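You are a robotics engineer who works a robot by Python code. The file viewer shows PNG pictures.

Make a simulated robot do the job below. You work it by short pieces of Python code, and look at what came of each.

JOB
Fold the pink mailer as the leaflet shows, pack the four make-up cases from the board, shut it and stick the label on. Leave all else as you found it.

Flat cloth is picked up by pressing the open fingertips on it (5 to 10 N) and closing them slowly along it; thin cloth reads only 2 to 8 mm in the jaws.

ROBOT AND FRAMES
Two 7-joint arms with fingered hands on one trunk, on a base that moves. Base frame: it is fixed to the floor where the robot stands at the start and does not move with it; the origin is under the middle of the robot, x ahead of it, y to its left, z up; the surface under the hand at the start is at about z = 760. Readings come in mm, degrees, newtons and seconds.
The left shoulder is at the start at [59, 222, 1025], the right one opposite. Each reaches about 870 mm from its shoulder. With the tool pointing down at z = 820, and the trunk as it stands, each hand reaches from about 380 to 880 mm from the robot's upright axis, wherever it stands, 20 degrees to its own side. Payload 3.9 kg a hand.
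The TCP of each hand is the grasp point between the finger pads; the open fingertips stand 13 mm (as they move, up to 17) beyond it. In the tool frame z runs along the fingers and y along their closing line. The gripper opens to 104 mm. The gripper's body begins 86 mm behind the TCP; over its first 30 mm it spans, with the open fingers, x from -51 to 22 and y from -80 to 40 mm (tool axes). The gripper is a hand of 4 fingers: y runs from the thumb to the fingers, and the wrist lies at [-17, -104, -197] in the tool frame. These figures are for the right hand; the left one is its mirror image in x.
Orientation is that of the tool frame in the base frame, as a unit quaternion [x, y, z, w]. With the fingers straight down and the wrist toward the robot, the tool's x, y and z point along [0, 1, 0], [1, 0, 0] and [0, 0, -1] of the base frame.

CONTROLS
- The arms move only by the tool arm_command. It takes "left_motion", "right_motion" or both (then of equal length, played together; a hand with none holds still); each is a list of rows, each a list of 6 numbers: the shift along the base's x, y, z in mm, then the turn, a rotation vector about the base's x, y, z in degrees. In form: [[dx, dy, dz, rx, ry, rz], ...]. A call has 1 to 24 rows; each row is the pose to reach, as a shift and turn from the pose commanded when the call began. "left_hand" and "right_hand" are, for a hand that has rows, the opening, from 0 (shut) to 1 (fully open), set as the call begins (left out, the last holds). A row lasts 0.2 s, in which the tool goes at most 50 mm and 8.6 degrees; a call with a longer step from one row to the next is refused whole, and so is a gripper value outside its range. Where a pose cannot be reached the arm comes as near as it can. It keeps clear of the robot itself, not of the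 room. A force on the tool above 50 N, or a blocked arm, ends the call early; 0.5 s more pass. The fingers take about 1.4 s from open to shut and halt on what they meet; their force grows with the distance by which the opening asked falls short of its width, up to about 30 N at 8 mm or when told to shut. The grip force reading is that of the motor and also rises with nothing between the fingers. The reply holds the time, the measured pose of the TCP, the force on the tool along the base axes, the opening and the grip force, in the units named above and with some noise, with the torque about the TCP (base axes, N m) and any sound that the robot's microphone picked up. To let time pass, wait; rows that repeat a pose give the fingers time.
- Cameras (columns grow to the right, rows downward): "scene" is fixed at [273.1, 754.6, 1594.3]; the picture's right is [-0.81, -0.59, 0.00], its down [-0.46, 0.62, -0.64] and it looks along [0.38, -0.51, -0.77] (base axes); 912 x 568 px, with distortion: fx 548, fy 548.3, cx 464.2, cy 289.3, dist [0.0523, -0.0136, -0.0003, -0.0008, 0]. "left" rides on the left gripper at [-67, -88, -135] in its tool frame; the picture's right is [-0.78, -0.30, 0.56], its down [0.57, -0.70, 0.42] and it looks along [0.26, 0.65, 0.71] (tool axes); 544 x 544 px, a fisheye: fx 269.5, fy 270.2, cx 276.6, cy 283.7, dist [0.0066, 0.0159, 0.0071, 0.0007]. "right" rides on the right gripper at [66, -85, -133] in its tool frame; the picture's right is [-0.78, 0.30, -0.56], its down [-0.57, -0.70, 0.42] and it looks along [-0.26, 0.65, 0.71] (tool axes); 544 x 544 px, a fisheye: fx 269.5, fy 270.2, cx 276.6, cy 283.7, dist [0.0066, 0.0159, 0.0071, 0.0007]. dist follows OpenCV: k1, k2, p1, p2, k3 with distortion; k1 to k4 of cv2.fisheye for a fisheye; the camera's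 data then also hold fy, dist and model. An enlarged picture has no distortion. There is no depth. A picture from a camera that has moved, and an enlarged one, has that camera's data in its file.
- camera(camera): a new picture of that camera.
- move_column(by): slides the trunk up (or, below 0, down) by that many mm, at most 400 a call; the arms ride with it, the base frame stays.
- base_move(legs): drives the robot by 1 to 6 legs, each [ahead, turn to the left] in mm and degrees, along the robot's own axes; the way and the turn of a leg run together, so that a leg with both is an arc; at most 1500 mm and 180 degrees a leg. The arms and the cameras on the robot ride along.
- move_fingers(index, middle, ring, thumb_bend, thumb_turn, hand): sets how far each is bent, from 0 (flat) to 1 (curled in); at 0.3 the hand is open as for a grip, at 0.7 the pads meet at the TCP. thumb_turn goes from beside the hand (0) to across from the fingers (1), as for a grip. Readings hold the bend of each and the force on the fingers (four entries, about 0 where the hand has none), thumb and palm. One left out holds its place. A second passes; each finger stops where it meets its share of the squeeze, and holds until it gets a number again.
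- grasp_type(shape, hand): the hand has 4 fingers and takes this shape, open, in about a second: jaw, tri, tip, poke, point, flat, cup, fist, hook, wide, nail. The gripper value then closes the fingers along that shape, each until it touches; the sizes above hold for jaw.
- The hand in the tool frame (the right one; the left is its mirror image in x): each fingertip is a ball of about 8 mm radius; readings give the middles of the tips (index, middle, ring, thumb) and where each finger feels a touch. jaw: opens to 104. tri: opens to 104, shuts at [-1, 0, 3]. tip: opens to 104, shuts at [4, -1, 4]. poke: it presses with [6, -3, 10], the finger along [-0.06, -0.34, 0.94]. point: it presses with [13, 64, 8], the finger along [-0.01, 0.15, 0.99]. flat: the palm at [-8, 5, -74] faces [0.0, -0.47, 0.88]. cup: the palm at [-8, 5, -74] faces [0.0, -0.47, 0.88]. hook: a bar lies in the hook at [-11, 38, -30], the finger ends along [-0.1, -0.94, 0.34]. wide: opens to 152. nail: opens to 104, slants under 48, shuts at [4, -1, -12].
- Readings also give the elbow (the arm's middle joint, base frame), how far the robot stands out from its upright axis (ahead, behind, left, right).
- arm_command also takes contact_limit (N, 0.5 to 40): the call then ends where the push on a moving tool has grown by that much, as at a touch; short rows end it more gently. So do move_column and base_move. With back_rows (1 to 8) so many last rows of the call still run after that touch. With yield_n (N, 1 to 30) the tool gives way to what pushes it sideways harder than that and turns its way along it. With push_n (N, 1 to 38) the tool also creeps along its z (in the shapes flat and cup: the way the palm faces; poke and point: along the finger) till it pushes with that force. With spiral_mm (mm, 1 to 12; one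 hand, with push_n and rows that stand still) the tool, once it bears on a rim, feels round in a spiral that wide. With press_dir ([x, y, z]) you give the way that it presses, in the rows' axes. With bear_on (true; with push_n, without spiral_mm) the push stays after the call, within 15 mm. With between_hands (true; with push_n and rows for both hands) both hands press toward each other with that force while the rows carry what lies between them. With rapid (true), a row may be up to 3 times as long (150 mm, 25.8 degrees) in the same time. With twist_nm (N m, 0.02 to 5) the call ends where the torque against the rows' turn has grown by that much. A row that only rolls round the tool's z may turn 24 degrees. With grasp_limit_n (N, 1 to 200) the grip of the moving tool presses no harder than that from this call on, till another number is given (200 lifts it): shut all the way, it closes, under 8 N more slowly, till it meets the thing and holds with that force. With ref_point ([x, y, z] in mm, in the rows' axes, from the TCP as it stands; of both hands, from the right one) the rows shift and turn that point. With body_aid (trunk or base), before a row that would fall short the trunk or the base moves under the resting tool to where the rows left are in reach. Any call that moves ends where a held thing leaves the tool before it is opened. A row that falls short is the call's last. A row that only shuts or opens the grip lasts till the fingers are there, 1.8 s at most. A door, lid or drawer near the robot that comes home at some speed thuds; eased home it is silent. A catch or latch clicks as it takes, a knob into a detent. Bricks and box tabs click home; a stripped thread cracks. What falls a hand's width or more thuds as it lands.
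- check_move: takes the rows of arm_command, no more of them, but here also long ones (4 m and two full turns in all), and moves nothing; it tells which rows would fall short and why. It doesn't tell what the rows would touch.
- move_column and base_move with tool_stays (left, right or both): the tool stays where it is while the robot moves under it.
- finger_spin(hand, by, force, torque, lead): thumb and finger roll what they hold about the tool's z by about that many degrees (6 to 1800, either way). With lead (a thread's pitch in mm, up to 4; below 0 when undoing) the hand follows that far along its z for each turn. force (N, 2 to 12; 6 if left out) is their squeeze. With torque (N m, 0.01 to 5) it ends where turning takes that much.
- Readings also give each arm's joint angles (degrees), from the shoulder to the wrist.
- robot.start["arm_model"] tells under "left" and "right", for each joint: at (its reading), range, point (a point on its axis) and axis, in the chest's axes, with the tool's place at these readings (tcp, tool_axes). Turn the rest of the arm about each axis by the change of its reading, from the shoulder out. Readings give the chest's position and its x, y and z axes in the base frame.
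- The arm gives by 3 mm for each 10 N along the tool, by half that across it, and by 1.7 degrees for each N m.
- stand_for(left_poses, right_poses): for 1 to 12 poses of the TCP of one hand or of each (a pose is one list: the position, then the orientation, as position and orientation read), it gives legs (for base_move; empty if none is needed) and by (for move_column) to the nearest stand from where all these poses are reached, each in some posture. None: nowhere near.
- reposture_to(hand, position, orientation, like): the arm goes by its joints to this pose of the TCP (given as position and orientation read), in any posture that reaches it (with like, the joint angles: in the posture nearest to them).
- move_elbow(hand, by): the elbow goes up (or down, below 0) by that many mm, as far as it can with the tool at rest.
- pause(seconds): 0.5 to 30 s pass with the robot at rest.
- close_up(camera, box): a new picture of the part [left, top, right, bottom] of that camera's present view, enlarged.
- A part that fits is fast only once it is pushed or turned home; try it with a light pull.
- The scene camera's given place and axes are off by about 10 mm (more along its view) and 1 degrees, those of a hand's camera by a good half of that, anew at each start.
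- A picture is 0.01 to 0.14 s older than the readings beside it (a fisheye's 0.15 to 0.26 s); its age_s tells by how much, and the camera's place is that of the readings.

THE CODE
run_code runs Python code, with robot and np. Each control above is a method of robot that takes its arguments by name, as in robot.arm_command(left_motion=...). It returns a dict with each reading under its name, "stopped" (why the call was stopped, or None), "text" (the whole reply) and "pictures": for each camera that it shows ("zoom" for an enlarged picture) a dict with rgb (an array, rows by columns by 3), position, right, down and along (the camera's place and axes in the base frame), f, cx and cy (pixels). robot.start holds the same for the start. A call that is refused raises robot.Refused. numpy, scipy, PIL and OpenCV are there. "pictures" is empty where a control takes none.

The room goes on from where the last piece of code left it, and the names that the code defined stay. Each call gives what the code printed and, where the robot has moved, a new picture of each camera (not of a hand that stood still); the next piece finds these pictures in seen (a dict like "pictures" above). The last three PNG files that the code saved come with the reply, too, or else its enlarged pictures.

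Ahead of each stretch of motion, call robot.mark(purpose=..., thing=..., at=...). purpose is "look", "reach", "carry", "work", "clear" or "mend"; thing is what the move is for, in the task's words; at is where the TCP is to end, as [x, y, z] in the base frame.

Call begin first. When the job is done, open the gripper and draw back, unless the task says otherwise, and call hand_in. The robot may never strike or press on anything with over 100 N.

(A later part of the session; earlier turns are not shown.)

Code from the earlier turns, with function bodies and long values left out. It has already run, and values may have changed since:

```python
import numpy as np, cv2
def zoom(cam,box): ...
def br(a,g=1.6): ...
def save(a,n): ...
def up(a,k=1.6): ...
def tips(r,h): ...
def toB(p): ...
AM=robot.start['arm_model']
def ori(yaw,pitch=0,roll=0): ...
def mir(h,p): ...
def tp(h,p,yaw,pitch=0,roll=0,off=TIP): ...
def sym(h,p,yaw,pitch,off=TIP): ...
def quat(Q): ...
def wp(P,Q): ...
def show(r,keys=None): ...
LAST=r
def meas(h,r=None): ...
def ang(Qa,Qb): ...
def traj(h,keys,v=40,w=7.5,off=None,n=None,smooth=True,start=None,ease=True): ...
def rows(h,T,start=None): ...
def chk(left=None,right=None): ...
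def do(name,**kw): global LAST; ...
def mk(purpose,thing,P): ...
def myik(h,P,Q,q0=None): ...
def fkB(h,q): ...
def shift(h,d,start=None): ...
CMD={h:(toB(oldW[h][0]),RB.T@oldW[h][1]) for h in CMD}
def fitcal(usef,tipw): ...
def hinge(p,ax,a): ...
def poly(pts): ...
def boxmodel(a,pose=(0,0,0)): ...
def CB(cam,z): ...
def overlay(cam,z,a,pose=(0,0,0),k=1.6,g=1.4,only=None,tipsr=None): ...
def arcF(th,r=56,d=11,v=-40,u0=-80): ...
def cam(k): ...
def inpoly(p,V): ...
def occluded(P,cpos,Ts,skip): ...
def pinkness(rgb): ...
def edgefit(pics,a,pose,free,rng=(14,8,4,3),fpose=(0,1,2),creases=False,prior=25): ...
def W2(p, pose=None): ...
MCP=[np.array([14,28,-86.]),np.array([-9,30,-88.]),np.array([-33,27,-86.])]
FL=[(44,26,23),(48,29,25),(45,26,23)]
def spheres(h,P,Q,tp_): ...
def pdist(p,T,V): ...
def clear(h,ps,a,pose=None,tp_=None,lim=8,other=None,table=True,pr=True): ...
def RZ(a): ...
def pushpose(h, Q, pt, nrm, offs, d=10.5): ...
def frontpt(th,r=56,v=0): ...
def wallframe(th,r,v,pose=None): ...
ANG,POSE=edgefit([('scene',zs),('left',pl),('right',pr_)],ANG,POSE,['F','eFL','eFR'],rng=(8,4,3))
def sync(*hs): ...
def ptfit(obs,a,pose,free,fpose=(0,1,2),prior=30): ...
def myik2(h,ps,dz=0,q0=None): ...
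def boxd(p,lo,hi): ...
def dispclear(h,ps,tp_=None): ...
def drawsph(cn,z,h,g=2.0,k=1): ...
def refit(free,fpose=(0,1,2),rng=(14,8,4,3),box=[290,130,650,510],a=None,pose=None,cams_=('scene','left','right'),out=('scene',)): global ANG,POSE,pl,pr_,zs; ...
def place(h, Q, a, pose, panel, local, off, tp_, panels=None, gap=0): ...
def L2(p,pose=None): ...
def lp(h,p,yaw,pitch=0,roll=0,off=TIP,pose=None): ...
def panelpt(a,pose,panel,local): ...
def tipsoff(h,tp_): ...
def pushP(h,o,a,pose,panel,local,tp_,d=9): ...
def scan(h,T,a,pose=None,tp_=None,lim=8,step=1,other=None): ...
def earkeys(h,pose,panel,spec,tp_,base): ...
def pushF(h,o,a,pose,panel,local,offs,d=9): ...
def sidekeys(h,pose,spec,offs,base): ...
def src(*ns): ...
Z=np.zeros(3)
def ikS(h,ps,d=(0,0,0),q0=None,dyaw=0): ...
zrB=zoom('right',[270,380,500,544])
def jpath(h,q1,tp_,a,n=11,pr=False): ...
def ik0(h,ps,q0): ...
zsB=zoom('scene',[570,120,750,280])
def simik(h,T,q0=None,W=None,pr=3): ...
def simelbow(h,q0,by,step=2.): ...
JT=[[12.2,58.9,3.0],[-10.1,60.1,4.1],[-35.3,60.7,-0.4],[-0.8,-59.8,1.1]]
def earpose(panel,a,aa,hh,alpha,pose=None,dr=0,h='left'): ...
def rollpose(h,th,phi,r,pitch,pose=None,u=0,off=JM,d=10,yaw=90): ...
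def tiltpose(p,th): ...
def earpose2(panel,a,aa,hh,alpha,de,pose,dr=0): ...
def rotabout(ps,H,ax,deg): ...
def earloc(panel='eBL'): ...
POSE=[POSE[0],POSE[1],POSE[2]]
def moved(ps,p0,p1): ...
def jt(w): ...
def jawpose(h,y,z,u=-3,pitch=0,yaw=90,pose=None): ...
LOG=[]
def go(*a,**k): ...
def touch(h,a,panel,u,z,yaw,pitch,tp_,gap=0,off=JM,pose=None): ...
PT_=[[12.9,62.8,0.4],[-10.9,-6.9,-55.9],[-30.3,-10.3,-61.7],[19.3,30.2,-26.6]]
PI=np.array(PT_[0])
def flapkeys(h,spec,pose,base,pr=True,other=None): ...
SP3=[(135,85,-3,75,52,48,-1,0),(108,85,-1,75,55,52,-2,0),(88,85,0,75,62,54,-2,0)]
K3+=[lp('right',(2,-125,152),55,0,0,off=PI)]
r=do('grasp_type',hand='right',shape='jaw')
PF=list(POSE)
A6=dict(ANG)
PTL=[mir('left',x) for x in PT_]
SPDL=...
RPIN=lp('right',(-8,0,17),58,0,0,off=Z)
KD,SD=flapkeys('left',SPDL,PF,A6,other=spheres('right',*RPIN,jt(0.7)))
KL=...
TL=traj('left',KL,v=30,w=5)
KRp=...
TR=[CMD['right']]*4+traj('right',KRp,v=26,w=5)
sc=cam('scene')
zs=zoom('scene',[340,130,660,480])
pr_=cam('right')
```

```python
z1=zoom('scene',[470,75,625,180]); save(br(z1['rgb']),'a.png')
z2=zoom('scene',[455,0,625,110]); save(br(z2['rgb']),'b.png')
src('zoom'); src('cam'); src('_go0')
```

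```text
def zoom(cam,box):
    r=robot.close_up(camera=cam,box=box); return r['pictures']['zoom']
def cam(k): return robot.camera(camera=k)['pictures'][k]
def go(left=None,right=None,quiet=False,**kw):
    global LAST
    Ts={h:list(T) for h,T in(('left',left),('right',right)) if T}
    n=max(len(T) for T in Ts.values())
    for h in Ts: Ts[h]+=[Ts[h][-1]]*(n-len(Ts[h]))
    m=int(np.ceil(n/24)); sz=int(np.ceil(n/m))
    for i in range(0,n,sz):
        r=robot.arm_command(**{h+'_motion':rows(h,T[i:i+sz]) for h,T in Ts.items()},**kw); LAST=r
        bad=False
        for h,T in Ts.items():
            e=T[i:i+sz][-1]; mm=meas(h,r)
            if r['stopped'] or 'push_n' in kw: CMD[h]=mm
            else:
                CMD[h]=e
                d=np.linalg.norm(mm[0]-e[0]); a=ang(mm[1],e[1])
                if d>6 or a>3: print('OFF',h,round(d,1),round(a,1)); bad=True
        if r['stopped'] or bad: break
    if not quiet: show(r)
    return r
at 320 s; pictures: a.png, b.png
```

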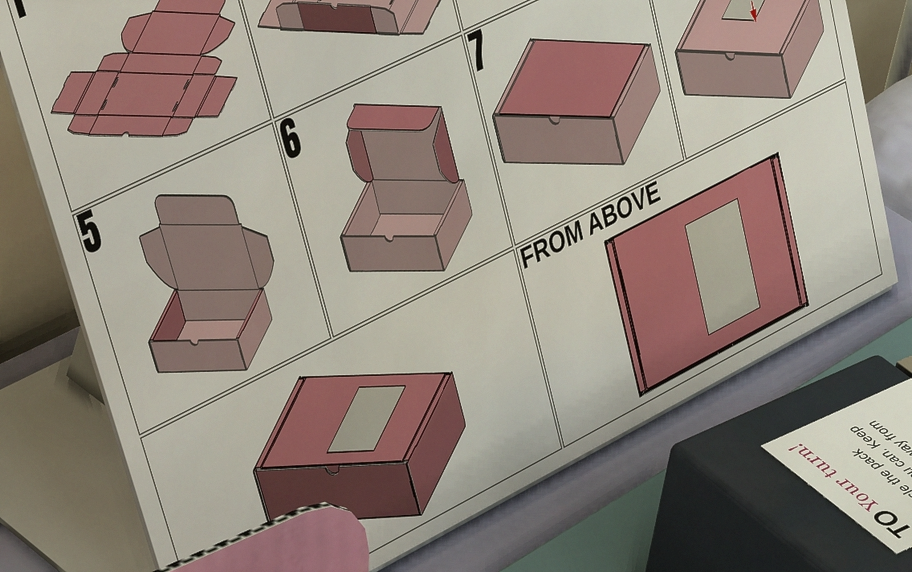

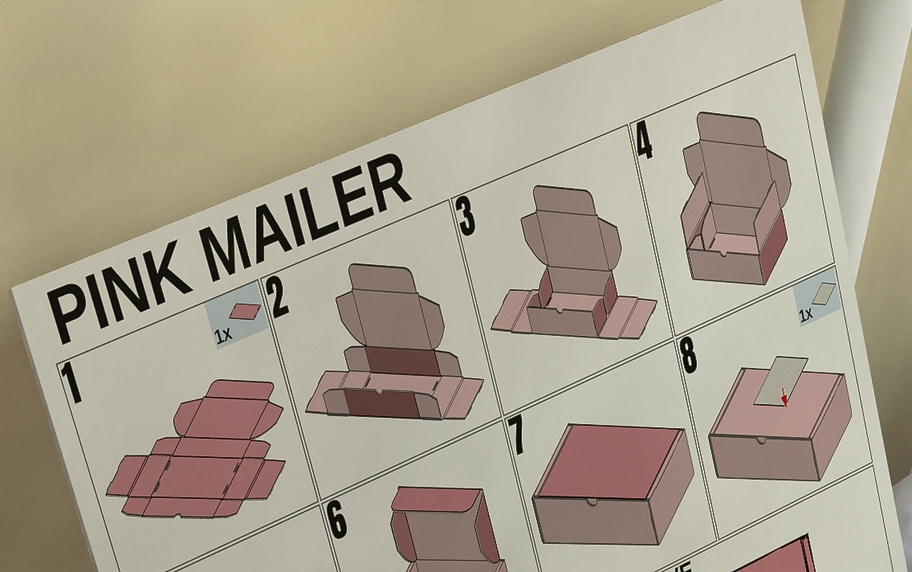

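```python
save(br(zsB['rgb']),'a.png'); save(br(zrB['rgb']),'b.png')
print(AM['left']['range'],AM['right']['range'])
print(MCP,FL,JT,PT_,PI)
print(LAST['text'])
KD,SD=flapkeys('left',SPDL,POSE,ANG,pr=False)
hd=np.array([np.cos(np.radians(-5.7)),np.sin(np.radians(-5.7)),0])
tests={'Lflap0':('left',KD[0]),'Lflap3':('left',KD[3]),'Lflap9':('left',KD[9]),'RPIN':('right',lp('right',(0,-40,17),55,0,0,off=Z)),
 'Ltuck0':('left',lp('left',(100,70,255),0,-20,0,off=Z)),'Ltuck1':('left',lp('left',(55,70,222),0,-75,0,off=Z)),
 'Rpurple':('right',tp('right',(140,-690,15),0,0,0,off=Z)),'Rgems':('right',tp('right',(24,-687,15),0,0,0,off=Z)),'Rlash':('right',tp('right',(20,-488,15),0,0,0,off=Z))}
for adv,dz in((0,0),(70,0),(110,0),(110,-60),(130,0)):
    print('adv',adv,dz)
    for k,(h,ps) in tests.items():
        q,e,m=ikS(h,ps,hd*adv+[0,0,dz]); print('   ',k,q.round().astype(int).tolist(),round(e),round(m))
```

```text
[[-66.0, 170.0], [-23.0, 147.0], [-147.0, 147.0], [2.0, 144.0], [-164.0, 164.0], [-115.0, 115.0], [-172.0, 172.0]] [[-66.0, 170.0], [-23.0, 147.0], [-147.0, 147.0], [2.0, 144.0], [-164.0, 164.0], [-115.0, 115.0], [-172.0, 172.0]]
[array([ 14.,  28., -86.]), array([ -9.,  30., -88.]), array([-33.,  27., -86.])] [(44, 26, 23), (48, 29, 25), (45, 26, 23)] [[12.2, 58.9, 3.0], [-10.1, 60.1, 4.1], [-35.3, 60.7, -0.4], [-0.8, -59.8, 1.1]] [[12.9, 62.8, 0.4], [-10.9, -6.9, -55.9], [-30.3, -10.3, -61.7], [19.3, 30.2, -26.6]] [12.9 62.8  0.4]
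time_s: 312.9
left_position: [506.6, 308.3, 782.8]
left_orientation: [0.995, 0.095, 0.001, -0.004]
left_contact_force: [-0.2, -0.3, -0.3]
left_ft_torque: [0.01, 0.01, -0.01]
left_gripper_width: 0.0
left_finger_force: 0.0
left_shape: point
left_bend: [0.29, 1.0, 1.0, 0.99, 0.87]
left_finger forces: [0.1, 0.0, 0.0, 0.0, 0.0, 0.1]
left_fingertips: [[-12.9, 63.0, -0.5], [11.3, -7.1, -56.7], [30.0, -9.5, -61.2], [-19.4, 30.1, -26.8]]
left_joint angles: [22.0, 42.7, -41.2, 92.5, 63.6, -49.3, -29.1]
left_elbow: [251.3, 649.9, 1063.3]
right_position: [430.0, 139.5, 910.6]
right_orientation: [0.472, 0.882, 0.001, -0.002]
right_contact_force: [-0.5, -0.5, -0.8]
right_ft_torque: [0.01, -0.01, 0.01]
right_gripper_width: 91.4
right_finger_force: 0.1
right_shape: jaw
right_bend: [0.31, 0.37, 0.35, 0.34, 0.97]
right_finger forces: [0.0, 0.1, 0.0, 0.0, 0.0, 0.0]
right_fingertips: [[11.5, 59.3, 2.7], [-10.9, 51.2, 4.3], [-34.3, 51.7, 2.0], [1.4, -57.8, 2.2]]
right_joint angles: [55.4, 53.7, -76.2, 111.8, 52.0, -41.6, 25.6]
right_elbow: [75.9, -134.9, 1183.7]
trunk travel left (down, up): [-712.0, 228.0]
robot x, y, heading: [-64.3, 342.4, -19.8]
stands out: [612.0, 238.0, 477.0, 468.0]
chest position: [-67.7, 343.3, 1260.3]
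chest axes: [[0.9407, -0.3392, -0.0002], [0.3392, 0.9407, 0.0], [0.0002, 0.0, 1.0]]
adv 0 0
    Lflap0 [44, 36, 13, 27, 93, -87, -98] 48 25
    Lflap3 [31, 40, 4, 46, 99, -83, -90] 0 32
    Lflap9 [25, 59, -30, 98, 73, -55, -17] 0 46
    RPIN [48, 15, -74, 71, 40, -38, 19] 0 38
    Ltuck0 [20, 39, -24, 109, 11, -61, 41] 0 35
    Ltuck1 [-9, 10, -13, 104, 39, 22, -33] 0 33
    Rpurple [170, 8, 62, 2, 95, 115, -48] 1304 0
    Rgems [39, 53, -56, 52, 82, -27, -7] 0 50
    Rlash [32, 51, -60, 81, 30, -35, 50] 0 63
adv 70 0
    Lflap0 [32, 38, 10, 40, 99, -86, -96] 0 29
    Lflap3 [11, 43, 8, 72, 104, -80, -83] 0 35
    Lflap9 [10, 67, -24, 114, 71, -51, -11] 0 30
    RPIN [40, 20, -75, 86, 26, -44, 29] 0 43
    Ltuck0 [8, 41, -21, 123, 8, -64, 42] 0 21
    Ltuck1 [-22, 11, -16, 114, 32, 24, -29] 0 30
    Rpurple [48, 40, -53, 30, 90, -31, -23] 14 28
    Rgems [32, 70, -67, 76, 67, -16, 20] 0 68
    Rlash [22, 59, -58, 96, 19, -37, 60] 0 48
adv 110 0
    Lflap0 [19, 39, 10, 59, 104, -84, -90] 0 31
    Lflap3 [2, 43, 11, 81, 105, -79, -81] 0 36
    Lflap9 [1, 71, -20, 122, 69, -49, -9] 0 22
    RPIN [35, 22, -76, 93, 20, -47, 33] 0 45
    Ltuck0 [1, 41, -19, 131, 5, -66, 42] 0 13
    Ltuck1 [-29, 12, -17, 119, 28, 26, -26] 0 25
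    Rpurple [40, 52, -57, 51, 81, -27, -5] 0 49
    Rgems [26, 76, -67, 84, 52, -13, 35] 0 60
    Rlash [16, 63, -57, 103, 13, -37, 65] 0 41
adv 110 -60
    Lflap0 [15, 42, 12, 71, 107, -83, -80] 0 32
    Lflap3 [0, 47, 14, 90, 108, -79, -73] 0 36
    Lflap9 [1, 76, -12, 126, 76, -53, -6] 0 18
    RPIN [41, 26, -76, 103, 24, -53, 36] 0 41
    Ltuck0 [8, 49, -17, 135, 14, -73, 46] 0 9
    Ltuck1 [-31, 3, -14, 126, 11, 16, -14] 0 18
    Rpurple [41, 63, -59, 66, 77, -30, 6] 0 64
    Rgems [27, 85, -64, 94, 58, -17, 34] 0 50
    Rlash [20, 72, -58, 113, 20, -41, 66] 0 31
adv 130 0
    Lflap0 [14, 39, 11, 65, 105, -83, -88] 0 32
    Lflap3 [-2, 43, 13, 85, 106, -79, -81] 0 36
    Lflap9 [-4, 73, -17, 125, 69, -47, -8] 0 19
    RPIN [33, 22, -77, 96, 16, -48, 34] 0 45
    Ltuck0 [-3, 40, -19, 134, 4, -66, 41] 0 10
    Ltuck1 [-33, 12, -18, 121, 26, 28, -25] 0 23
    Rpurple [38, 58, -61, 60, 78, -23, 3] 0 58
    Rgems [22, 78, -65, 87, 44, -11, 42] 0 57
    Rlash [13, 65, -57, 106, 10, -37, 67] 0 38
at 320 s; pictures: a.png, b.png
```

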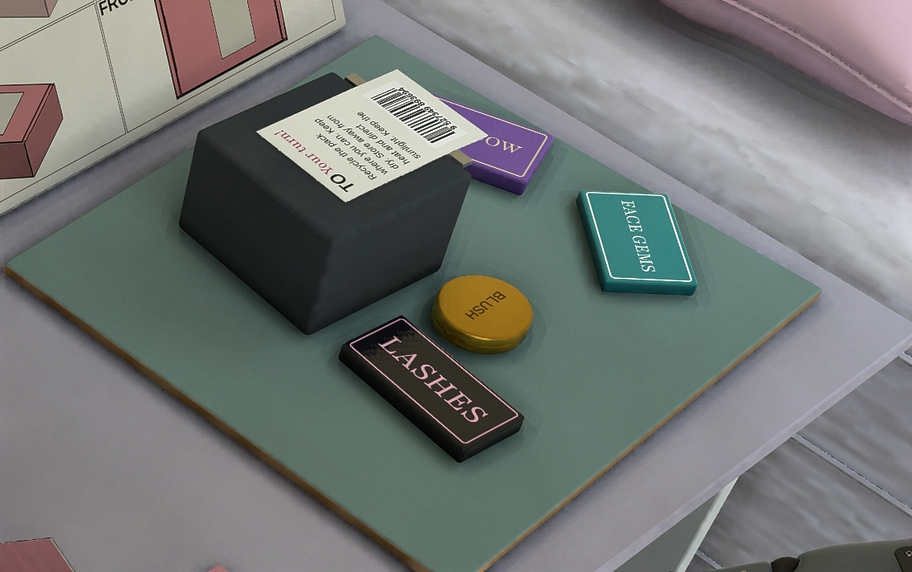

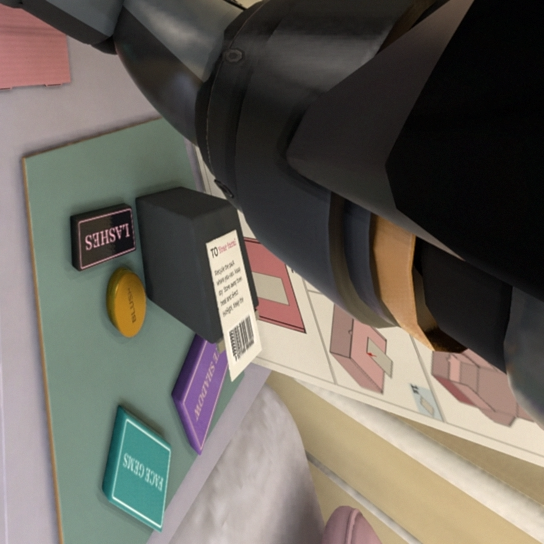

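```python
mk('reach','left dust flap of the mailer',KD[0][0])
r=do('base_move',legs=[[100,0]],tool_stays='both'); show(r); sync()
print(r['robot x, y, heading'])
refit(['lid','dR','B'],box=[340,130,660,480])
print(ANG,POSE)
```

```text
left tcpB [-20.7 -44.9  20.6] idx [  -5.9 -107.5   20.6] F [-0.4 -0.4 -0.3] w 0.0 ff [0.1, 0.0, 0.0, 0.0, 0.1, 0.1] q [6, 51, -40, 113, 53, -46, -20]
right tcpB [ -53.2 -227.9  148.4] idx [ -21.9 -176.2  145.9] F [ 0.8  0.4 -0.2] w 95.1 ff [0.0, 0.0, 0.0, 0.0, 0.1, 0.0] q [45, 60, -76, 130, 34, -47, 38]
t 323.9 stopped None chest [25.1, 310.6, 1260.1] []
[28.7, 312.6, -20.1]
fit n 564 med 0.78 pose [ -9.9 -48.4  -6.8] {'lid': (np.float64(-0.5), 0.4), 'dR': (np.float64(85.3), 0.4), 'B': (np.float64(84.2), 0.3)}
{'F': 89.22987290645018, 'eFL': 90.0, 'eFR': 90.0, 'B': 84.24387906804817, 'eBR': 90.0, 'lid': -0.5353695162198654, 'T': 0.0, 'oL': 89.03715882294043, 'oR': 87.26901714137091, 'dR': 85.30391436159253, 'eBL': 90.0, 'mL': 90.0, 'iL': 90.0, 'mR': 90.0, 'iR': 88.0} [-9.881885650699632, -48.440271022349414, -6.81657334505253]
at 325 s; pictures: scene, a.png
```

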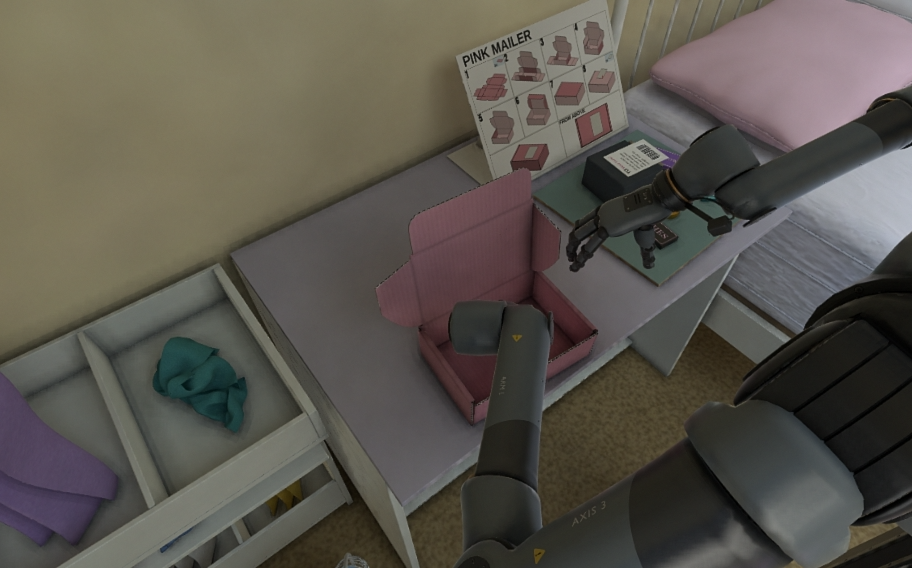

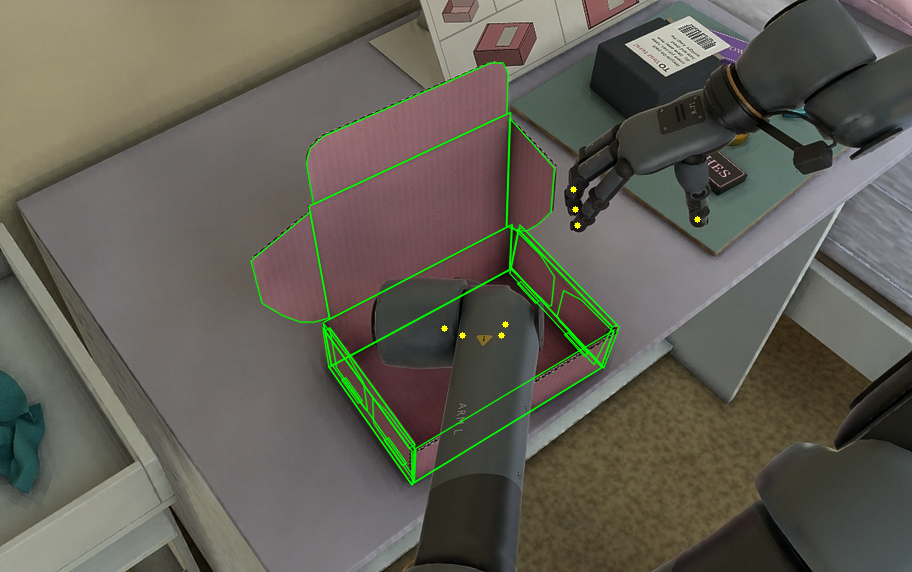

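```python
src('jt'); print(jt(0.0),jt(0.7))
RPIN=lp('right',(-2,-28,17),60,0,0,off=Z)
tpR=jt(0.7)
clear('right',RPIN,ANG,tp_=tpR,lim=25)
oR=spheres('right',*RPIN,tpR)
KD,SD=flapkeys('left',SPDL,POSE,ANG,pr=True,other=oR)
def tuckkey(h,B_,lam,de,r_,s_,pitch,roll=0,yaw=0,base=None,pose=None,dn=0):
    pose=pose or POSE; a=dict(base or ANG); a.update(B=B_,lid=lam,T=de); T=boxmodel(a,pose)[1]['T']
    X=(T@np.array([309+r_,s_,-1.5+dn,1.]))[:3]; Q=ori(yaw+pose[2],pitch,roll)
    return (X-Q@np.array([0,0,3.5]),Q),a
A7=dict(ANG); A7['dL']=85
tpL=[mir('left',x) for x in jt(0.03)]
for B_,lam,de,pi in((84,0,0,-8),(85,5,0,-30),(86,8,22,-52),(86,6,50,-66),(86,5,80,-76),(86,4,105,-80)):
    ps,a=tuckkey('left',B_,lam,de,27,60,pi,base=A7); print(de,L2(ps[0]),myik2('left',ps),end=''); clear('left',ps,a,tp_=tpL,lim=12,other=oR)
```

```text
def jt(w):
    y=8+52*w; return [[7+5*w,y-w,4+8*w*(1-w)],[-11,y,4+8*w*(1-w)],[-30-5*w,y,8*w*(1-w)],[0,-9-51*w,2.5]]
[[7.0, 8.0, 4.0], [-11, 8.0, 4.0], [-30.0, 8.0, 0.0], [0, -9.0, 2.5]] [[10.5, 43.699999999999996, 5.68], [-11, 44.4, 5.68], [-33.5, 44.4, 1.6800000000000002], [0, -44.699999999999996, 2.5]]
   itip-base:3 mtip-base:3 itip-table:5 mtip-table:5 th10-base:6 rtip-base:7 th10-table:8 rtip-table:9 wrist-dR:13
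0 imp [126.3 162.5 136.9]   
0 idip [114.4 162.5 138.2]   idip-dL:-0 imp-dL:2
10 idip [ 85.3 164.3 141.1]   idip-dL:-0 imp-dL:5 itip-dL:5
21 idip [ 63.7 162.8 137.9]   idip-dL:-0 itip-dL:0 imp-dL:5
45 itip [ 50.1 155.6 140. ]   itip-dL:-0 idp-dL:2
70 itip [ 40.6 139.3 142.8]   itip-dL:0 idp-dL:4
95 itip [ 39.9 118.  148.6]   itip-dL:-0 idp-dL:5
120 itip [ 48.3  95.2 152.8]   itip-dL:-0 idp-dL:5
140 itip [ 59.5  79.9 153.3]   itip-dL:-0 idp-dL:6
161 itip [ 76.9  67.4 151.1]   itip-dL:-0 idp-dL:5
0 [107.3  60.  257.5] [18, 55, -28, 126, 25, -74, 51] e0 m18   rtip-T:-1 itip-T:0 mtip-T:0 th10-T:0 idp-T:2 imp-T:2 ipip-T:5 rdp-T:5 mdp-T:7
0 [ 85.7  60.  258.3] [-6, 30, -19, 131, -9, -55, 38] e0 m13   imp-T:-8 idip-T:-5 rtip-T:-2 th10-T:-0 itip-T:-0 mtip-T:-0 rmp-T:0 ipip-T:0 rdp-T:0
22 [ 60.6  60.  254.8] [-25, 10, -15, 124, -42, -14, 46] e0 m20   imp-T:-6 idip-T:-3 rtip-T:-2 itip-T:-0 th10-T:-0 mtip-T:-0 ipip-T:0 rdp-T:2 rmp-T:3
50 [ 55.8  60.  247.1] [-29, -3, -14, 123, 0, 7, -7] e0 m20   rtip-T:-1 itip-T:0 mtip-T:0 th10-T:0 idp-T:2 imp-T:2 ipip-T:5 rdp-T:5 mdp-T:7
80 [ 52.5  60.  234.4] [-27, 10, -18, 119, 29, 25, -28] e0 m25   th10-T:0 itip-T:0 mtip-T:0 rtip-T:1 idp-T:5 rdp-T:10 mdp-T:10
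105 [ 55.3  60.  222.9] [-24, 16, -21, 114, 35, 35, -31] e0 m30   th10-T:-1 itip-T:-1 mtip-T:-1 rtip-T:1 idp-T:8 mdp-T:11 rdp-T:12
at 325 s; pictures: none, as the robot has not moved
```

```python
RPIN=lp('right',(-2,-30,17),62,0,0,off=Z); oR=spheres('right',*RPIN,tpR)
tpP=[mir('left',x) for x in PT_]
print('L tip local',L2(CMD['left'][0]+CMD['left'][1]@mir('left',PI)),'R',L2(CMD['right'][0]))
KL=[lp('left',(12,-45,85),-64,-4,0,off=PI),lp('left',(18,40,135),-62,-14,0,off=PI),lp('left',(45,165,150),-60,-26,0,off=PI),lp('left',(85,208,142),-60,-32,0,off=PI),lp('left',(122,195,138),-62,-34,0,off=PI),KD[0]]
TL=traj('left',KL,v=34,w=7,off=PI); n=len(TL); print(n)
scan('left',TL,ANG,tp_=tpP,lim=12)
KRp=[lp('right',(-45,-130,140),58,0,0,off=Z),lp('right',(-28,-55,112),61,0,0,off=Z),lp('right',(-6,-31,70),62,0,0,off=Z),shift('right',(0,0,6),RPIN)]
w0=5
TR=[CMD['right']]*w0+traj('right',KRp,v=30,n=n-w0); print(len(TR))
scan('right',TR,ANG,tp_=jt(0.8),lim=12,other=lambda i:spheres('left',*TL[min(i,n-1)],tpP))
simik('left',TL); simik('right',TR); chk(TL,TR)
```

```text
L tip local [ 10.9 -58.   19.7] R [ -21.7 -183.3  148.4]
14
13 imp-dL:9 idip-dL:10 th10-dL:11 ipip-dL:12
14
6 rdip-dR:9 rtip-dR:10 rmp-dR:11
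13 itip-base:9 mtip-base:9 wrist-dR:10 itip-table:11 mtip-table:11
    2 [5, 61, -31, 119, 74, -46, -32] e0
    5 [-6, 66, -11, 112, 104, -48, -59] e0
    8 [-4, 59, 0, 90, 120, -64, -80] e0
    11 [24, 49, -4, 47, 119, -83, -97] e0
    13 [23, 47, -5, 53, 119, -78, -94] e0
    2 [45, 60, -76, 130, 34, -47, 37] e0
    5 [45, 57, -77, 130, 33, -49, 38] e0
    8 [48, 40, -80, 119, 30, -53, 39] e0
    11 [50, 27, -83, 99, 32, -45, 34] e0
    13 [47, 24, -85, 91, 30, -40, 33] e0
check: every row is in reach
left fingertips at the last pose, as now bent (base frame): [[691.0, 410.0, 900.0], [703.0, 501.0, 907.0], [722.0, 509.0, 909.0], [680.0, 450.0, 903.0]]
right fingertips at the last pose, as now bent (base frame): [[537.0, 325.0, 784.0], [552.0, 308.0, 783.0], [568.0, 290.0, 787.0], [455.0, 238.0, 786.0]]
at 327 s; pictures: scene
```

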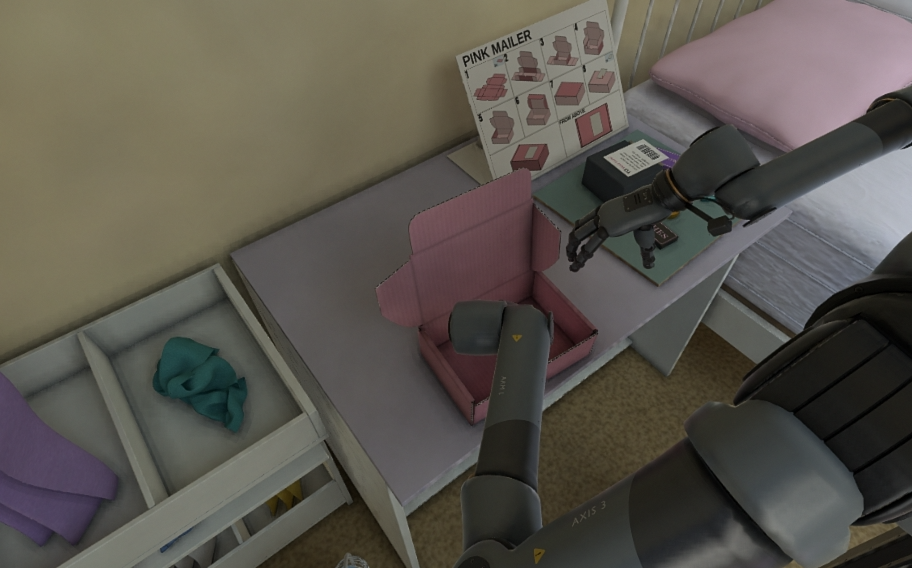

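```python
RPIN=lp('right',(-6,-38,16.5),60,0,-11,off=Z); oR=spheres('right',*RPIN,tpR)
for lam in(0,9,16,22): 
    a=dict(ANG); a.update(lid=lam,B=86); print(lam,end=''); clear('right',RPIN,a,tp_=tpR,lim=25)
KD,SD=flapkeys('left',SPDL,POSE,ANG,pr=False,other=oR)
for ps,a in zip(KD,SD): clear('left',ps,a,tp_=tpP,lim=10,other=oR)
for B_,lam,de,pi in((85,3,0,-15),(86,6,22,-45),(86,6,50,-64),(86,5,80,-76),(86,4,105,-80)):
    ps,a=tuckkey('left',B_,lam,de,27,70,pi,base=A7); print(de,end=''); o=clear('left',ps,a,tp_=tpL,lim=30,other=oR,pr=False); print([(k,round(v[1])) for k,v in o.items() if k[1] not in('T','lid')])
KRp=[lp('right',(-45,-130,140),56,0,-5,off=Z),lp('right',(-30,-62,112),59,0,-9,off=Z),lp('right',(-10,-39,70),60,0,-11,off=Z),shift('right',(0,0,6),RPIN)]
TL=traj('left',KL,v=34,w=7,off=PI,n=16); n=16
TR=[CMD['right']]*5+traj('right',KRp,v=30,n=n-5)
scan('right',TR,ANG,tp_=jt(0.8),lim=12,other=lambda i:spheres('left',*TL[min(i,n-1)],tpP))
simik('right',TR); chk(TL,TR)
```

```text
0   itip-base:0 itip-table:2 mtip-base:5 th10-base:6 mtip-table:7 th10-table:8 idp-base:11 rtip-base:13 idp-table:13
9   itip-base:0 itip-table:2 mtip-base:5 th10-base:6 mtip-table:7 th10-table:8 idp-base:11 rtip-base:13 idp-table:13
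16   itip-base:0 itip-table:2 mtip-base:5 th10-base:6 mtip-table:7 th10-table:8 wrist-dR:11 idp-base:11 rtip-base:13
22   itip-base:0 itip-table:2 wrist-dR:4 mtip-base:5 th10-base:6 ring-dR:6 mtip-table:7 th10-table:8 idp-base:11
   imp-dL:10
   idip-dL:-0 imp-dL:2
   idip-dL:-0 imp-dL:5 itip-dL:5
   idip-dL:-0 itip-dL:0 imp-dL:5
   itip-dL:-0 idp-dL:2 imp-dL:9
   itip-dL:0 idp-dL:4
   itip-dL:-0 idp-dL:5
   itip-dL:-0 idp-dL:5
   itip-dL:-0 idp-dL:6
   itip-dL:-0 idp-dL:5
0[]
22[]
50[]
80[(('rt', 'dL'), 24), (('ca', 'Oca'), 34)]
105[(('mt', 'dL'), 28), (('rd', 'dL'), 25), (('rt', 'dL'), 15), (('ca', 'Oca'), 32)]
6 rdip-dR:7 rtip-dR:9 rmp-dR:11
15 itip-base:7 itip-table:9 mtip-base:11 th10-base:12
    2 [45, 60, -76, 130, 34, -47, 37] e0
    5 [44, 58, -77, 130, 31, -50, 39] e0
    8 [46, 43, -81, 124, 21, -59, 43] e0
    11 [48, 30, -84, 110, 18, -57, 42] e0
    14 [46, 24, -87, 95, 13, -49, 42] e0
    15 [45, 23, -88, 93, 12, -47, 42] e0
check: every row is in reach
left fingertips at the last pose, as now bent (base frame): [[691.0, 410.0, 900.0], [703.0, 501.0, 907.0], [722.0, 509.0, 909.0], [680.0, 450.0, 903.0]]
right fingertips at the last pose, as now bent (base frame): [[532.0, 317.0, 781.0], [547.0, 300.0, 784.0], [562.0, 282.0, 793.0], [447.0, 233.0, 785.0]]
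at 330 s; pictures: scene
```

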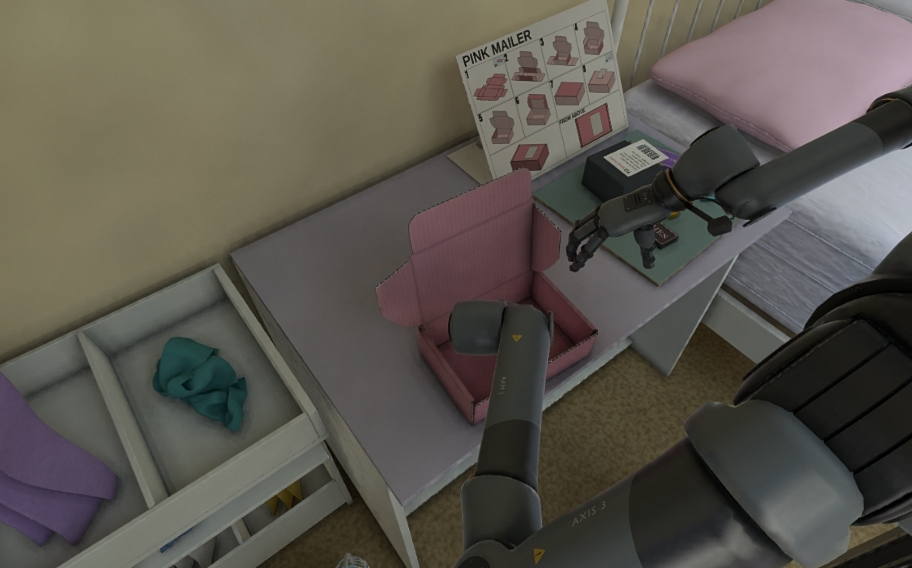

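```python
RPIN=lp('right',(-6,-38,15),60,-3.3,-11,off=Z); oR=spheres('right',*RPIN,tpR); clear('right',RPIN,ANG,tp_=tpR,lim=10)
KRp=[lp('right',(-50,-130,140),56,-1,-5,off=Z),lp('right',(-32,-62,112),59,-2,-9,off=Z),lp('right',(-10,-39,70),60,-3.3,-11,off=Z),shift('right',(0,0,4),RPIN)]
TR=[CMD['right']]*4+traj('right',KRp,v=30,n=n-4)
scan('right',TR,ANG,tp_=jt(0.8),lim=10,other=lambda i:spheres('left',*TL[min(i,n-1)],tpP))
mk('reach','left dust flap (right hand holds the mailer down)',KD[0][0])
r=go(left=TL,right=TR,right_hand=0.7)
if not r['stopped']:
    mk('work','hold the mailer down by its base',RPIN[0])
    r=go(right=[shift('right',(0,0,-2))]+[shift('right',(0,0,-4))]*3,push_n=20,bear_on=True,press_dir=[0,0,-1])
    print(r['right_finger forces'])
zsB2=zoom('scene',[570,120,740,260])
refit(['lid','dR','B','dL'],box=[340,130,660,480]); save(br(zsB2['rgb']),'b.png')
```

```text
itip-base:1 th10-base:1 itip-table:3 th10-table:3 mtip-base:6 mtip-table:8
15 th10-base:5 itip-base:6 th10-table:7 itip-table:8
left tcpB [129.4 151.3 101.6] idx [136.4  98.2 137.2] F [-0.7  0.  -0.2] w 0.0 ff [0.0, 0.2, 0.1, 0.0, 0.1, 0.0] q [23, 47, -6, 53, 119, -78, -94]
right tcpB [-20.9 -83.9  20.7] idx [ -2.6 -42.9  16.2] F [-0.8  0.5 -1.1] w 72.4 ff [0.0, 0.1, 0.0, 0.0, 0.1, 0.0] q [42, 24, -87, 93, 7, -45, 44]
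t 334.4 stopped None chest [25.4, 310.8, 1260.2] ["left joints allow a turn about the tool's z of: [20.0, -60.0]", "right joints allow a turn about the tool's z of: [70.0, -40.0]"]
left tcpB [126.6 152.1 102. ] idx [133.5  99.1 137.7] F [-1.  -0.1  0.2] w 0.0 ff [0.1, 0.0, 0.0, 0.0, 0.0, 0.0] q [23, 47, -6, 53, 119, -78, -94]
right tcpB [-23.1 -80.4  14.2] idx [ -5.2 -39.3   9.1] F [ 1.   1.5 20.6] w 77.2 ff [0.0, 0.1, 0.0, 0.0, 20.5, 0.0] q [42, 22, -87, 91, 7, -45, 43]
t 335.7 stopped None chest [23.9, 310.3, 1260.6] ["right joints allow a turn about the tool's z of: [70.0, -40.0]"]
[0.0, 0.1, 0.0, 0.0, 20.5, 0.0]
fit n 588 med 0.55 pose [-10.2 -48.4  -6.9] {'lid': (np.float64(0.2), 0.4), 'dR': (np.float64(85.0), 0.4), 'B': (np.float64(83.5), 0.3), 'dL': (np.float64(1.0), 0.4)}
at 336 s; pictures: scene, right, left, a.png, b.png
```

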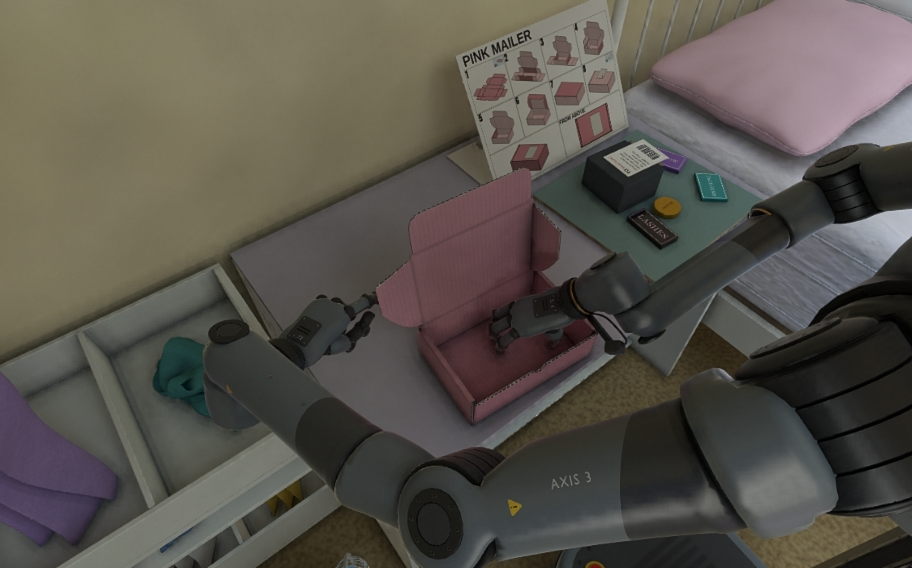

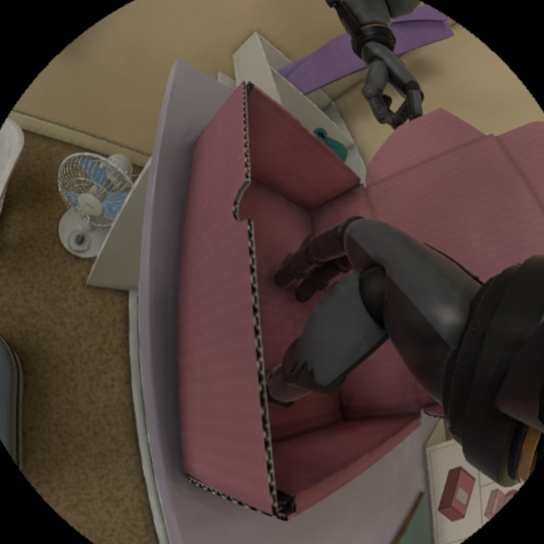

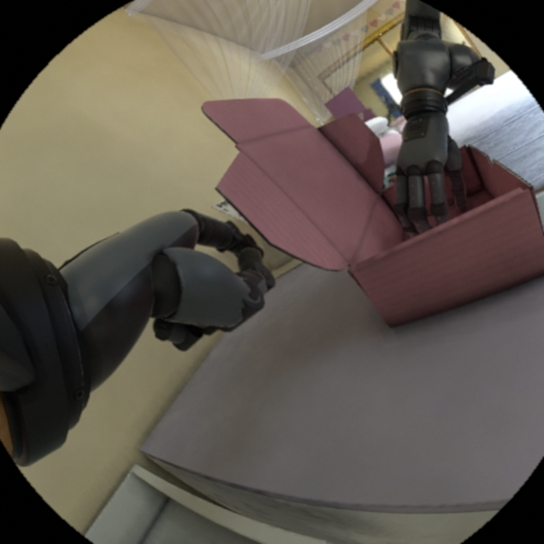

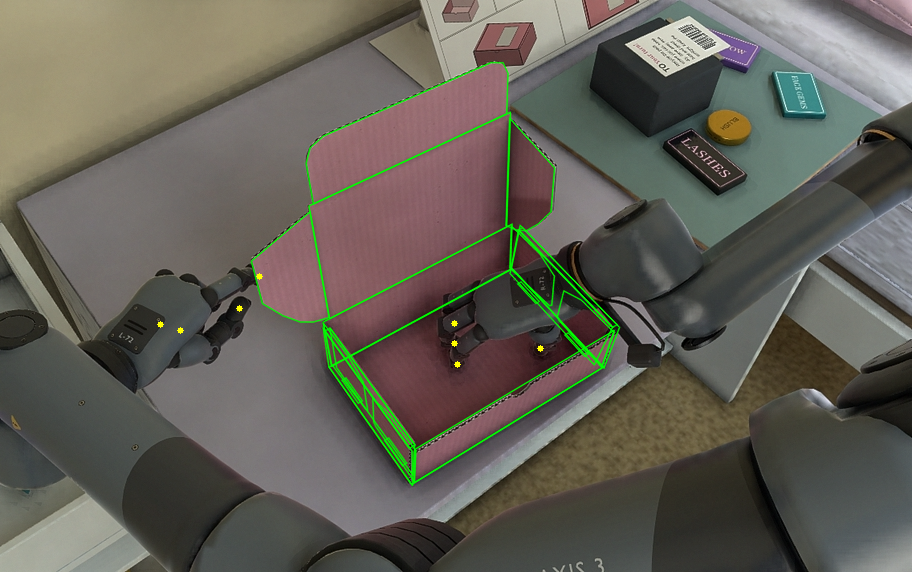

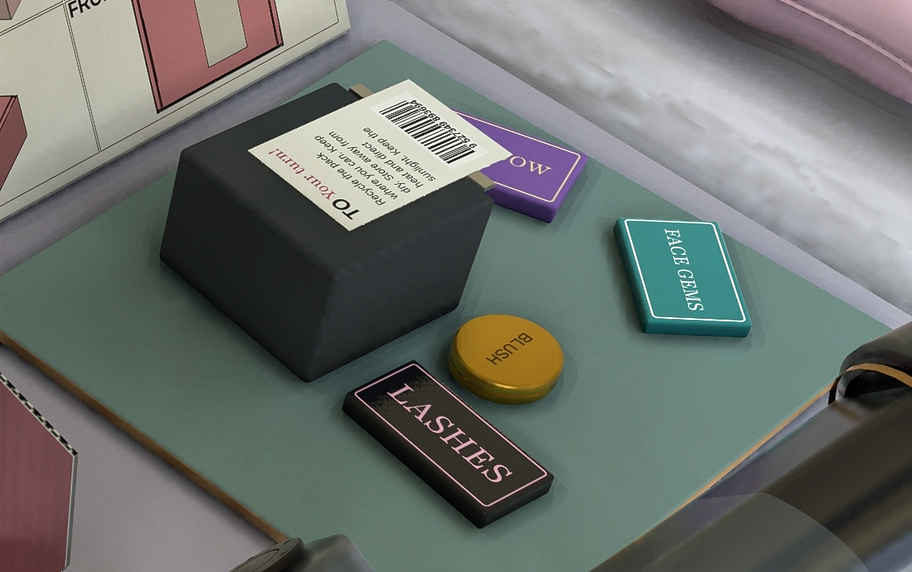

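```python
import re
for t in LOG[-14:]:
    d={l.split(':')[0]:l.split(':',1)[1] for l in t.split('\n') if ':' in l}
    print(d['time_s'],'L',d['left_contact_force'],d['left_finger forces'],d['left_ft_torque'],'R',d['right_contact_force'],d['right_finger forces'])
print(toB(tips(LAST,'right')).round(1)); print(LAST['text'])
```

```text
284.8 L  [2.1, 4.7, -0.1]  [12.6, 5.7, 1.4, 0.1, 25.1, 0.0]  [0.09, 0.0, -0.02] R  [-1.8, -4.8, 0.3]  [9.9, 3.6, 3.6, 0.1, 22.3, 0.0]
 286.1 L  [1.9, 4.2, -0.4]  [13.3, 5.7, 0.6, 0.1, 22.8, 0.1]  [-0.08, 0.06, 0.1] R  [-1.9, -4.0, 0.4]  [10.4, 3.7, 3.9, 0.1, 21.6, 0.0]
 287.5 L  [0.1, -0.1, -0.4]  [0.0, 0.1, 0.0, 0.0, 0.0, 0.1]  [-0.04, -0.03, -0.03] R  [-0.7, 0.2, -0.2]  [11.7, 4.1, 4.3, 0.0, 19.9, 0.1]
 289.4 L  [-0.6, 0.8, 0.1]  [0.0, 0.1, 0.1, 0.0, 0.0, 0.0]  [0.0, 0.02, 0.02] R  [-0.4, 0.7, -0.6]  [11.8, 4.1, 4.2, 0.1, 19.8, 0.1]
 290.9 L  [-2.2, 0.1, 14.5]  [14.2, 0.0, 0.0, 0.0, 0.0, 0.0]  [-0.17, 0.22, -0.05] R  [2.2, 0.5, 0.0]  [12.7, 4.0, 3.9, 0.1, 19.8, 0.0]
 294.4 L  [-0.4, 0.9, 5.6]  [0.1, 6.0, 0.0, 0.1, 0.1, 0.0]  [-0.25, -0.1, -0.03] R  [0.0, 0.9, -0.4]  [0.0, 0.1, 0.0, 0.1, 0.1, 0.1]
 297.0 L  [-2.8, 3.6, 19.8]  [2.8, 11.7, 0.0, 0.0, 5.5, 0.1]  [-0.27, -0.06, -0.02] R  [0.6, 0.2, -1.0]  [0.0, 0.0, 0.1, 0.1, 0.0, 0.1]
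 299.9 L  [-1.5, 2.2, 18.8]  [2.6, 9.2, 0.1, 0.0, 7.2, 0.0]  [-0.14, -0.03, 0.02] R  [0.9, 0.2, 0.5]  [0.1, 0.0, 0.0, 0.1, 0.0, 0.1]
 303.2 L  [0.2, 0.9, 19.0]  [10.7, 0.8, 0.0, 0.0, 7.6, 0.1]  [-0.16, 0.17, -0.07] R  [2.2, -2.3, -0.1]  [2.2, 0.1, 0.0, 0.0, 0.1, 0.0]
 306.5 L  [0.7, 0.0, 19.6]  [10.9, 0.7, 0.0, 0.1, 8.8, 0.1]  [-0.11, 0.16, -0.02] R  [-1.9, -1.3, -0.8]  [1.7, 0.1, 0.0, 0.1, 0.1, 0.0]
 309.2 L  [0.4, 0.5, 20.6]  [10.8, 0.8, 0.0, 0.1, 9.3, 0.1]  [-0.11, 0.2, 0.03] R  [-0.6, -0.1, 0.7]  [0.0, 0.0, 0.0, 0.0, 0.0, 0.0]
 310.1 L  [0.2, -0.4, 0.0]  [0.0, 0.1, 0.0, 0.0, 0.0, 0.0]  [0.0, 0.03, 0.0] R  [-1.6, 0.0, 0.1]  [0.1, 0.0, 0.0, 0.0, 0.0, 0.0]
 334.4 L  [-0.7, 0.2, -0.2]  [0.0, 0.2, 0.1, 0.0, 0.1, 0.0]  [0.0, 0.02, -0.02] R  [-0.7, 0.7, -1.1]  [0.0, 0.1, 0.0, 0.0, 0.1, 0.0]
 335.7 L  [-1.0, 0.1, 0.2]  [0.1, 0.0, 0.0, 0.0, 0.0, 0.0]  [0.01, 0.01, -0.02] R  [1.3, 1.2, 20.6]  [0.0, 0.1, 0.0, 0.0, 20.5, 0.0]
[[  -5.2  -39.3    9.1]
 [  13.   -51.7   14.7]
 [  28.7  -65.    23.4]
 [ -48.2 -120.3   10.5]]
time_s: 335.7
left_position: [695.4, 464.8, 864.4]
left_orientation: [0.954, 0.06, 0.017, 0.292]
left_contact_force: [-1.0, 0.1, 0.2]
left_mean force: [-0.12, 0.04, 0.28]
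left_ft_torque: [0.01, 0.01, -0.02]
left_gripper_width: 0.0
left_finger_force: 0.1
left_shape: point
left_bend: [0.29, 1.0, 1.0, 0.99, 0.87]
left_finger forces: [0.1, 0.0, 0.0, 0.0, 0.0, 0.0]
left_fingertips: [[-12.9, 63.0, -0.5], [11.3, -7.1, -56.7], [30.0, -9.5, -61.2], [-19.4, 30.1, -26.8]]
left_joint angles: [22.7, 46.9, -5.5, 53.1, 119.1, -77.7, -93.5]
left_elbow: [361.8, 637.4, 1091.4]
right_position: [493.4, 275.9, 776.6]
right_orientation: [0.429, 0.898, -0.023, 0.098]
right_contact_force: [1.3, 1.2, 20.6]
right_mean force: [0.62, 2.17, 19.32]
right_still pressing with: 20
right_ft_torque: [-0.69, 0.79, -0.01]
right_gripper_width: 77.2
right_finger_force: 0.1
right_shape: jaw
right_bend: [0.42, 0.42, 0.42, 0.39, 1.0]
right_finger forces: [0.0, 0.1, 0.0, 0.0, 20.5, 0.0]
right_fingertips: [[11.3, 43.4, 4.8], [-11.3, 44.6, 3.7], [-33.2, 43.7, -0.9], [-3.4, -47.1, 2.4]]
right_touch: [-, -, -, [1.0, -53.6, 12.1]]
right_joint angles: [42.2, 22.2, -87.4, 91.3, 7.3, -44.7, 43.0]
right_elbow: [194.3, -47.5, 1058.8]
right joints allow a turn about the tool's z of: [70.0, -40.0]
trunk travel left (down, up): [-713.0, 227.0]
robot x, y, heading: [28.7, 312.6, -20.1]
stands out: [617.0, 241.0, 610.0, 346.0]
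chest position: [23.9, 310.3, 1260.6]
chest axes: [[0.9403, -0.3402, 0.0018], [0.3402, 0.9403, -0.0001], [-0.0016, 0.0007, 1.0]]
at 336 s; pictures: none, as the robot has not moved
```

```python
P,Q=meas('right'); th=toB(tips(LAST,'right'))[3]; ax=Q[:,0].copy(); ax[2]=0; ax/=np.linalg.norm(ax)
ps=rotabout((P,Q),th,ax,2.0); print((ps[0]+ps[1]@np.array([11.3,43.4,4.8])).round(1))
CMD['right']=(P,Q)
r=go(right=[rotabout((P,Q),th,ax,1.0),ps,ps],push_n=20,bear_on=True,press_dir=[0,0,-1])
ff=r['right_finger forces']
KD,SD=flapkeys('left',SPDL,POSE,ANG,pr=False)
if ff[0]+ff[1]>3 and not r['stopped']:
    mk('work','fold the left dust flap',KD[-1][0])
    T=traj('left',KD[1:5],v=7,w=6,off=PI); print(len(T))
    r=go(left=T)
    refit(['lid','dR','B','dL'],box=[340,130,660,480],a=dict(dL=45,lid=8),rng=(22,12,6,3))
```

```text
[ -5.3 -39.4   6. ]
left tcpB [126.8 149.9 102.5] idx [133.8  96.8 138.1] F [-0.7 -0.9 -0.1] w 0.0 ff [0.1, 0.0, 0.1, 0.1, 0.1, 0.0] q [23, 47, -6, 53, 119, -78, -94]
right tcpB [-23.9 -81.7  13.8] idx [ -4.9 -39.5   9.5] F [-0.8 -0.2 18.5] w 71.9 ff [6.3, 0.0, 0.1, 0.1, 12.4, 0.1] q [43, 22, -88, 91, 9, -45, 42]
t 336.8 stopped None chest [23.7, 310.4, 1260.6] ["right joints allow a turn about the tool's z of: [70.0, -40.0]"]
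14
left tcpB [ 46.6 159.4 119.8] idx [ 58.5 100.6 140.4] F [ 2.9  0.1 -1.9] w 96.1 ff [2.6, 0.0, 0.0, 0.1, 0.0, 0.0] q [-1, 61, -4, 91, 115, -62, -75]
right tcpB [-22.8 -81.3  13.8] idx [ -4.4 -40.4   9.8] F [-1.5 -1.4 19.4] w 73.7 ff [10.0, 0.0, 0.0, 0.0, 9.0, 0.1] q [43, 22, -87, 91, 8, -45, 42]
t 340.1 stopped None chest [24.2, 310.6, 1260.9] ["left joints allow a turn about the tool's z of: [130.0, -40.0]"]
fit n 574 med 0.59 pose [-11.1 -48.1  -6.6] {'lid': (np.float64(10.9), 0.4), 'dR': (np.float64(84.9), 0.5), 'B': (np.float64(85.9), 0.3), 'dL': (np.float64(39.5), 0.3)}
at 340 s; pictures: scene, right, left, a.png
```

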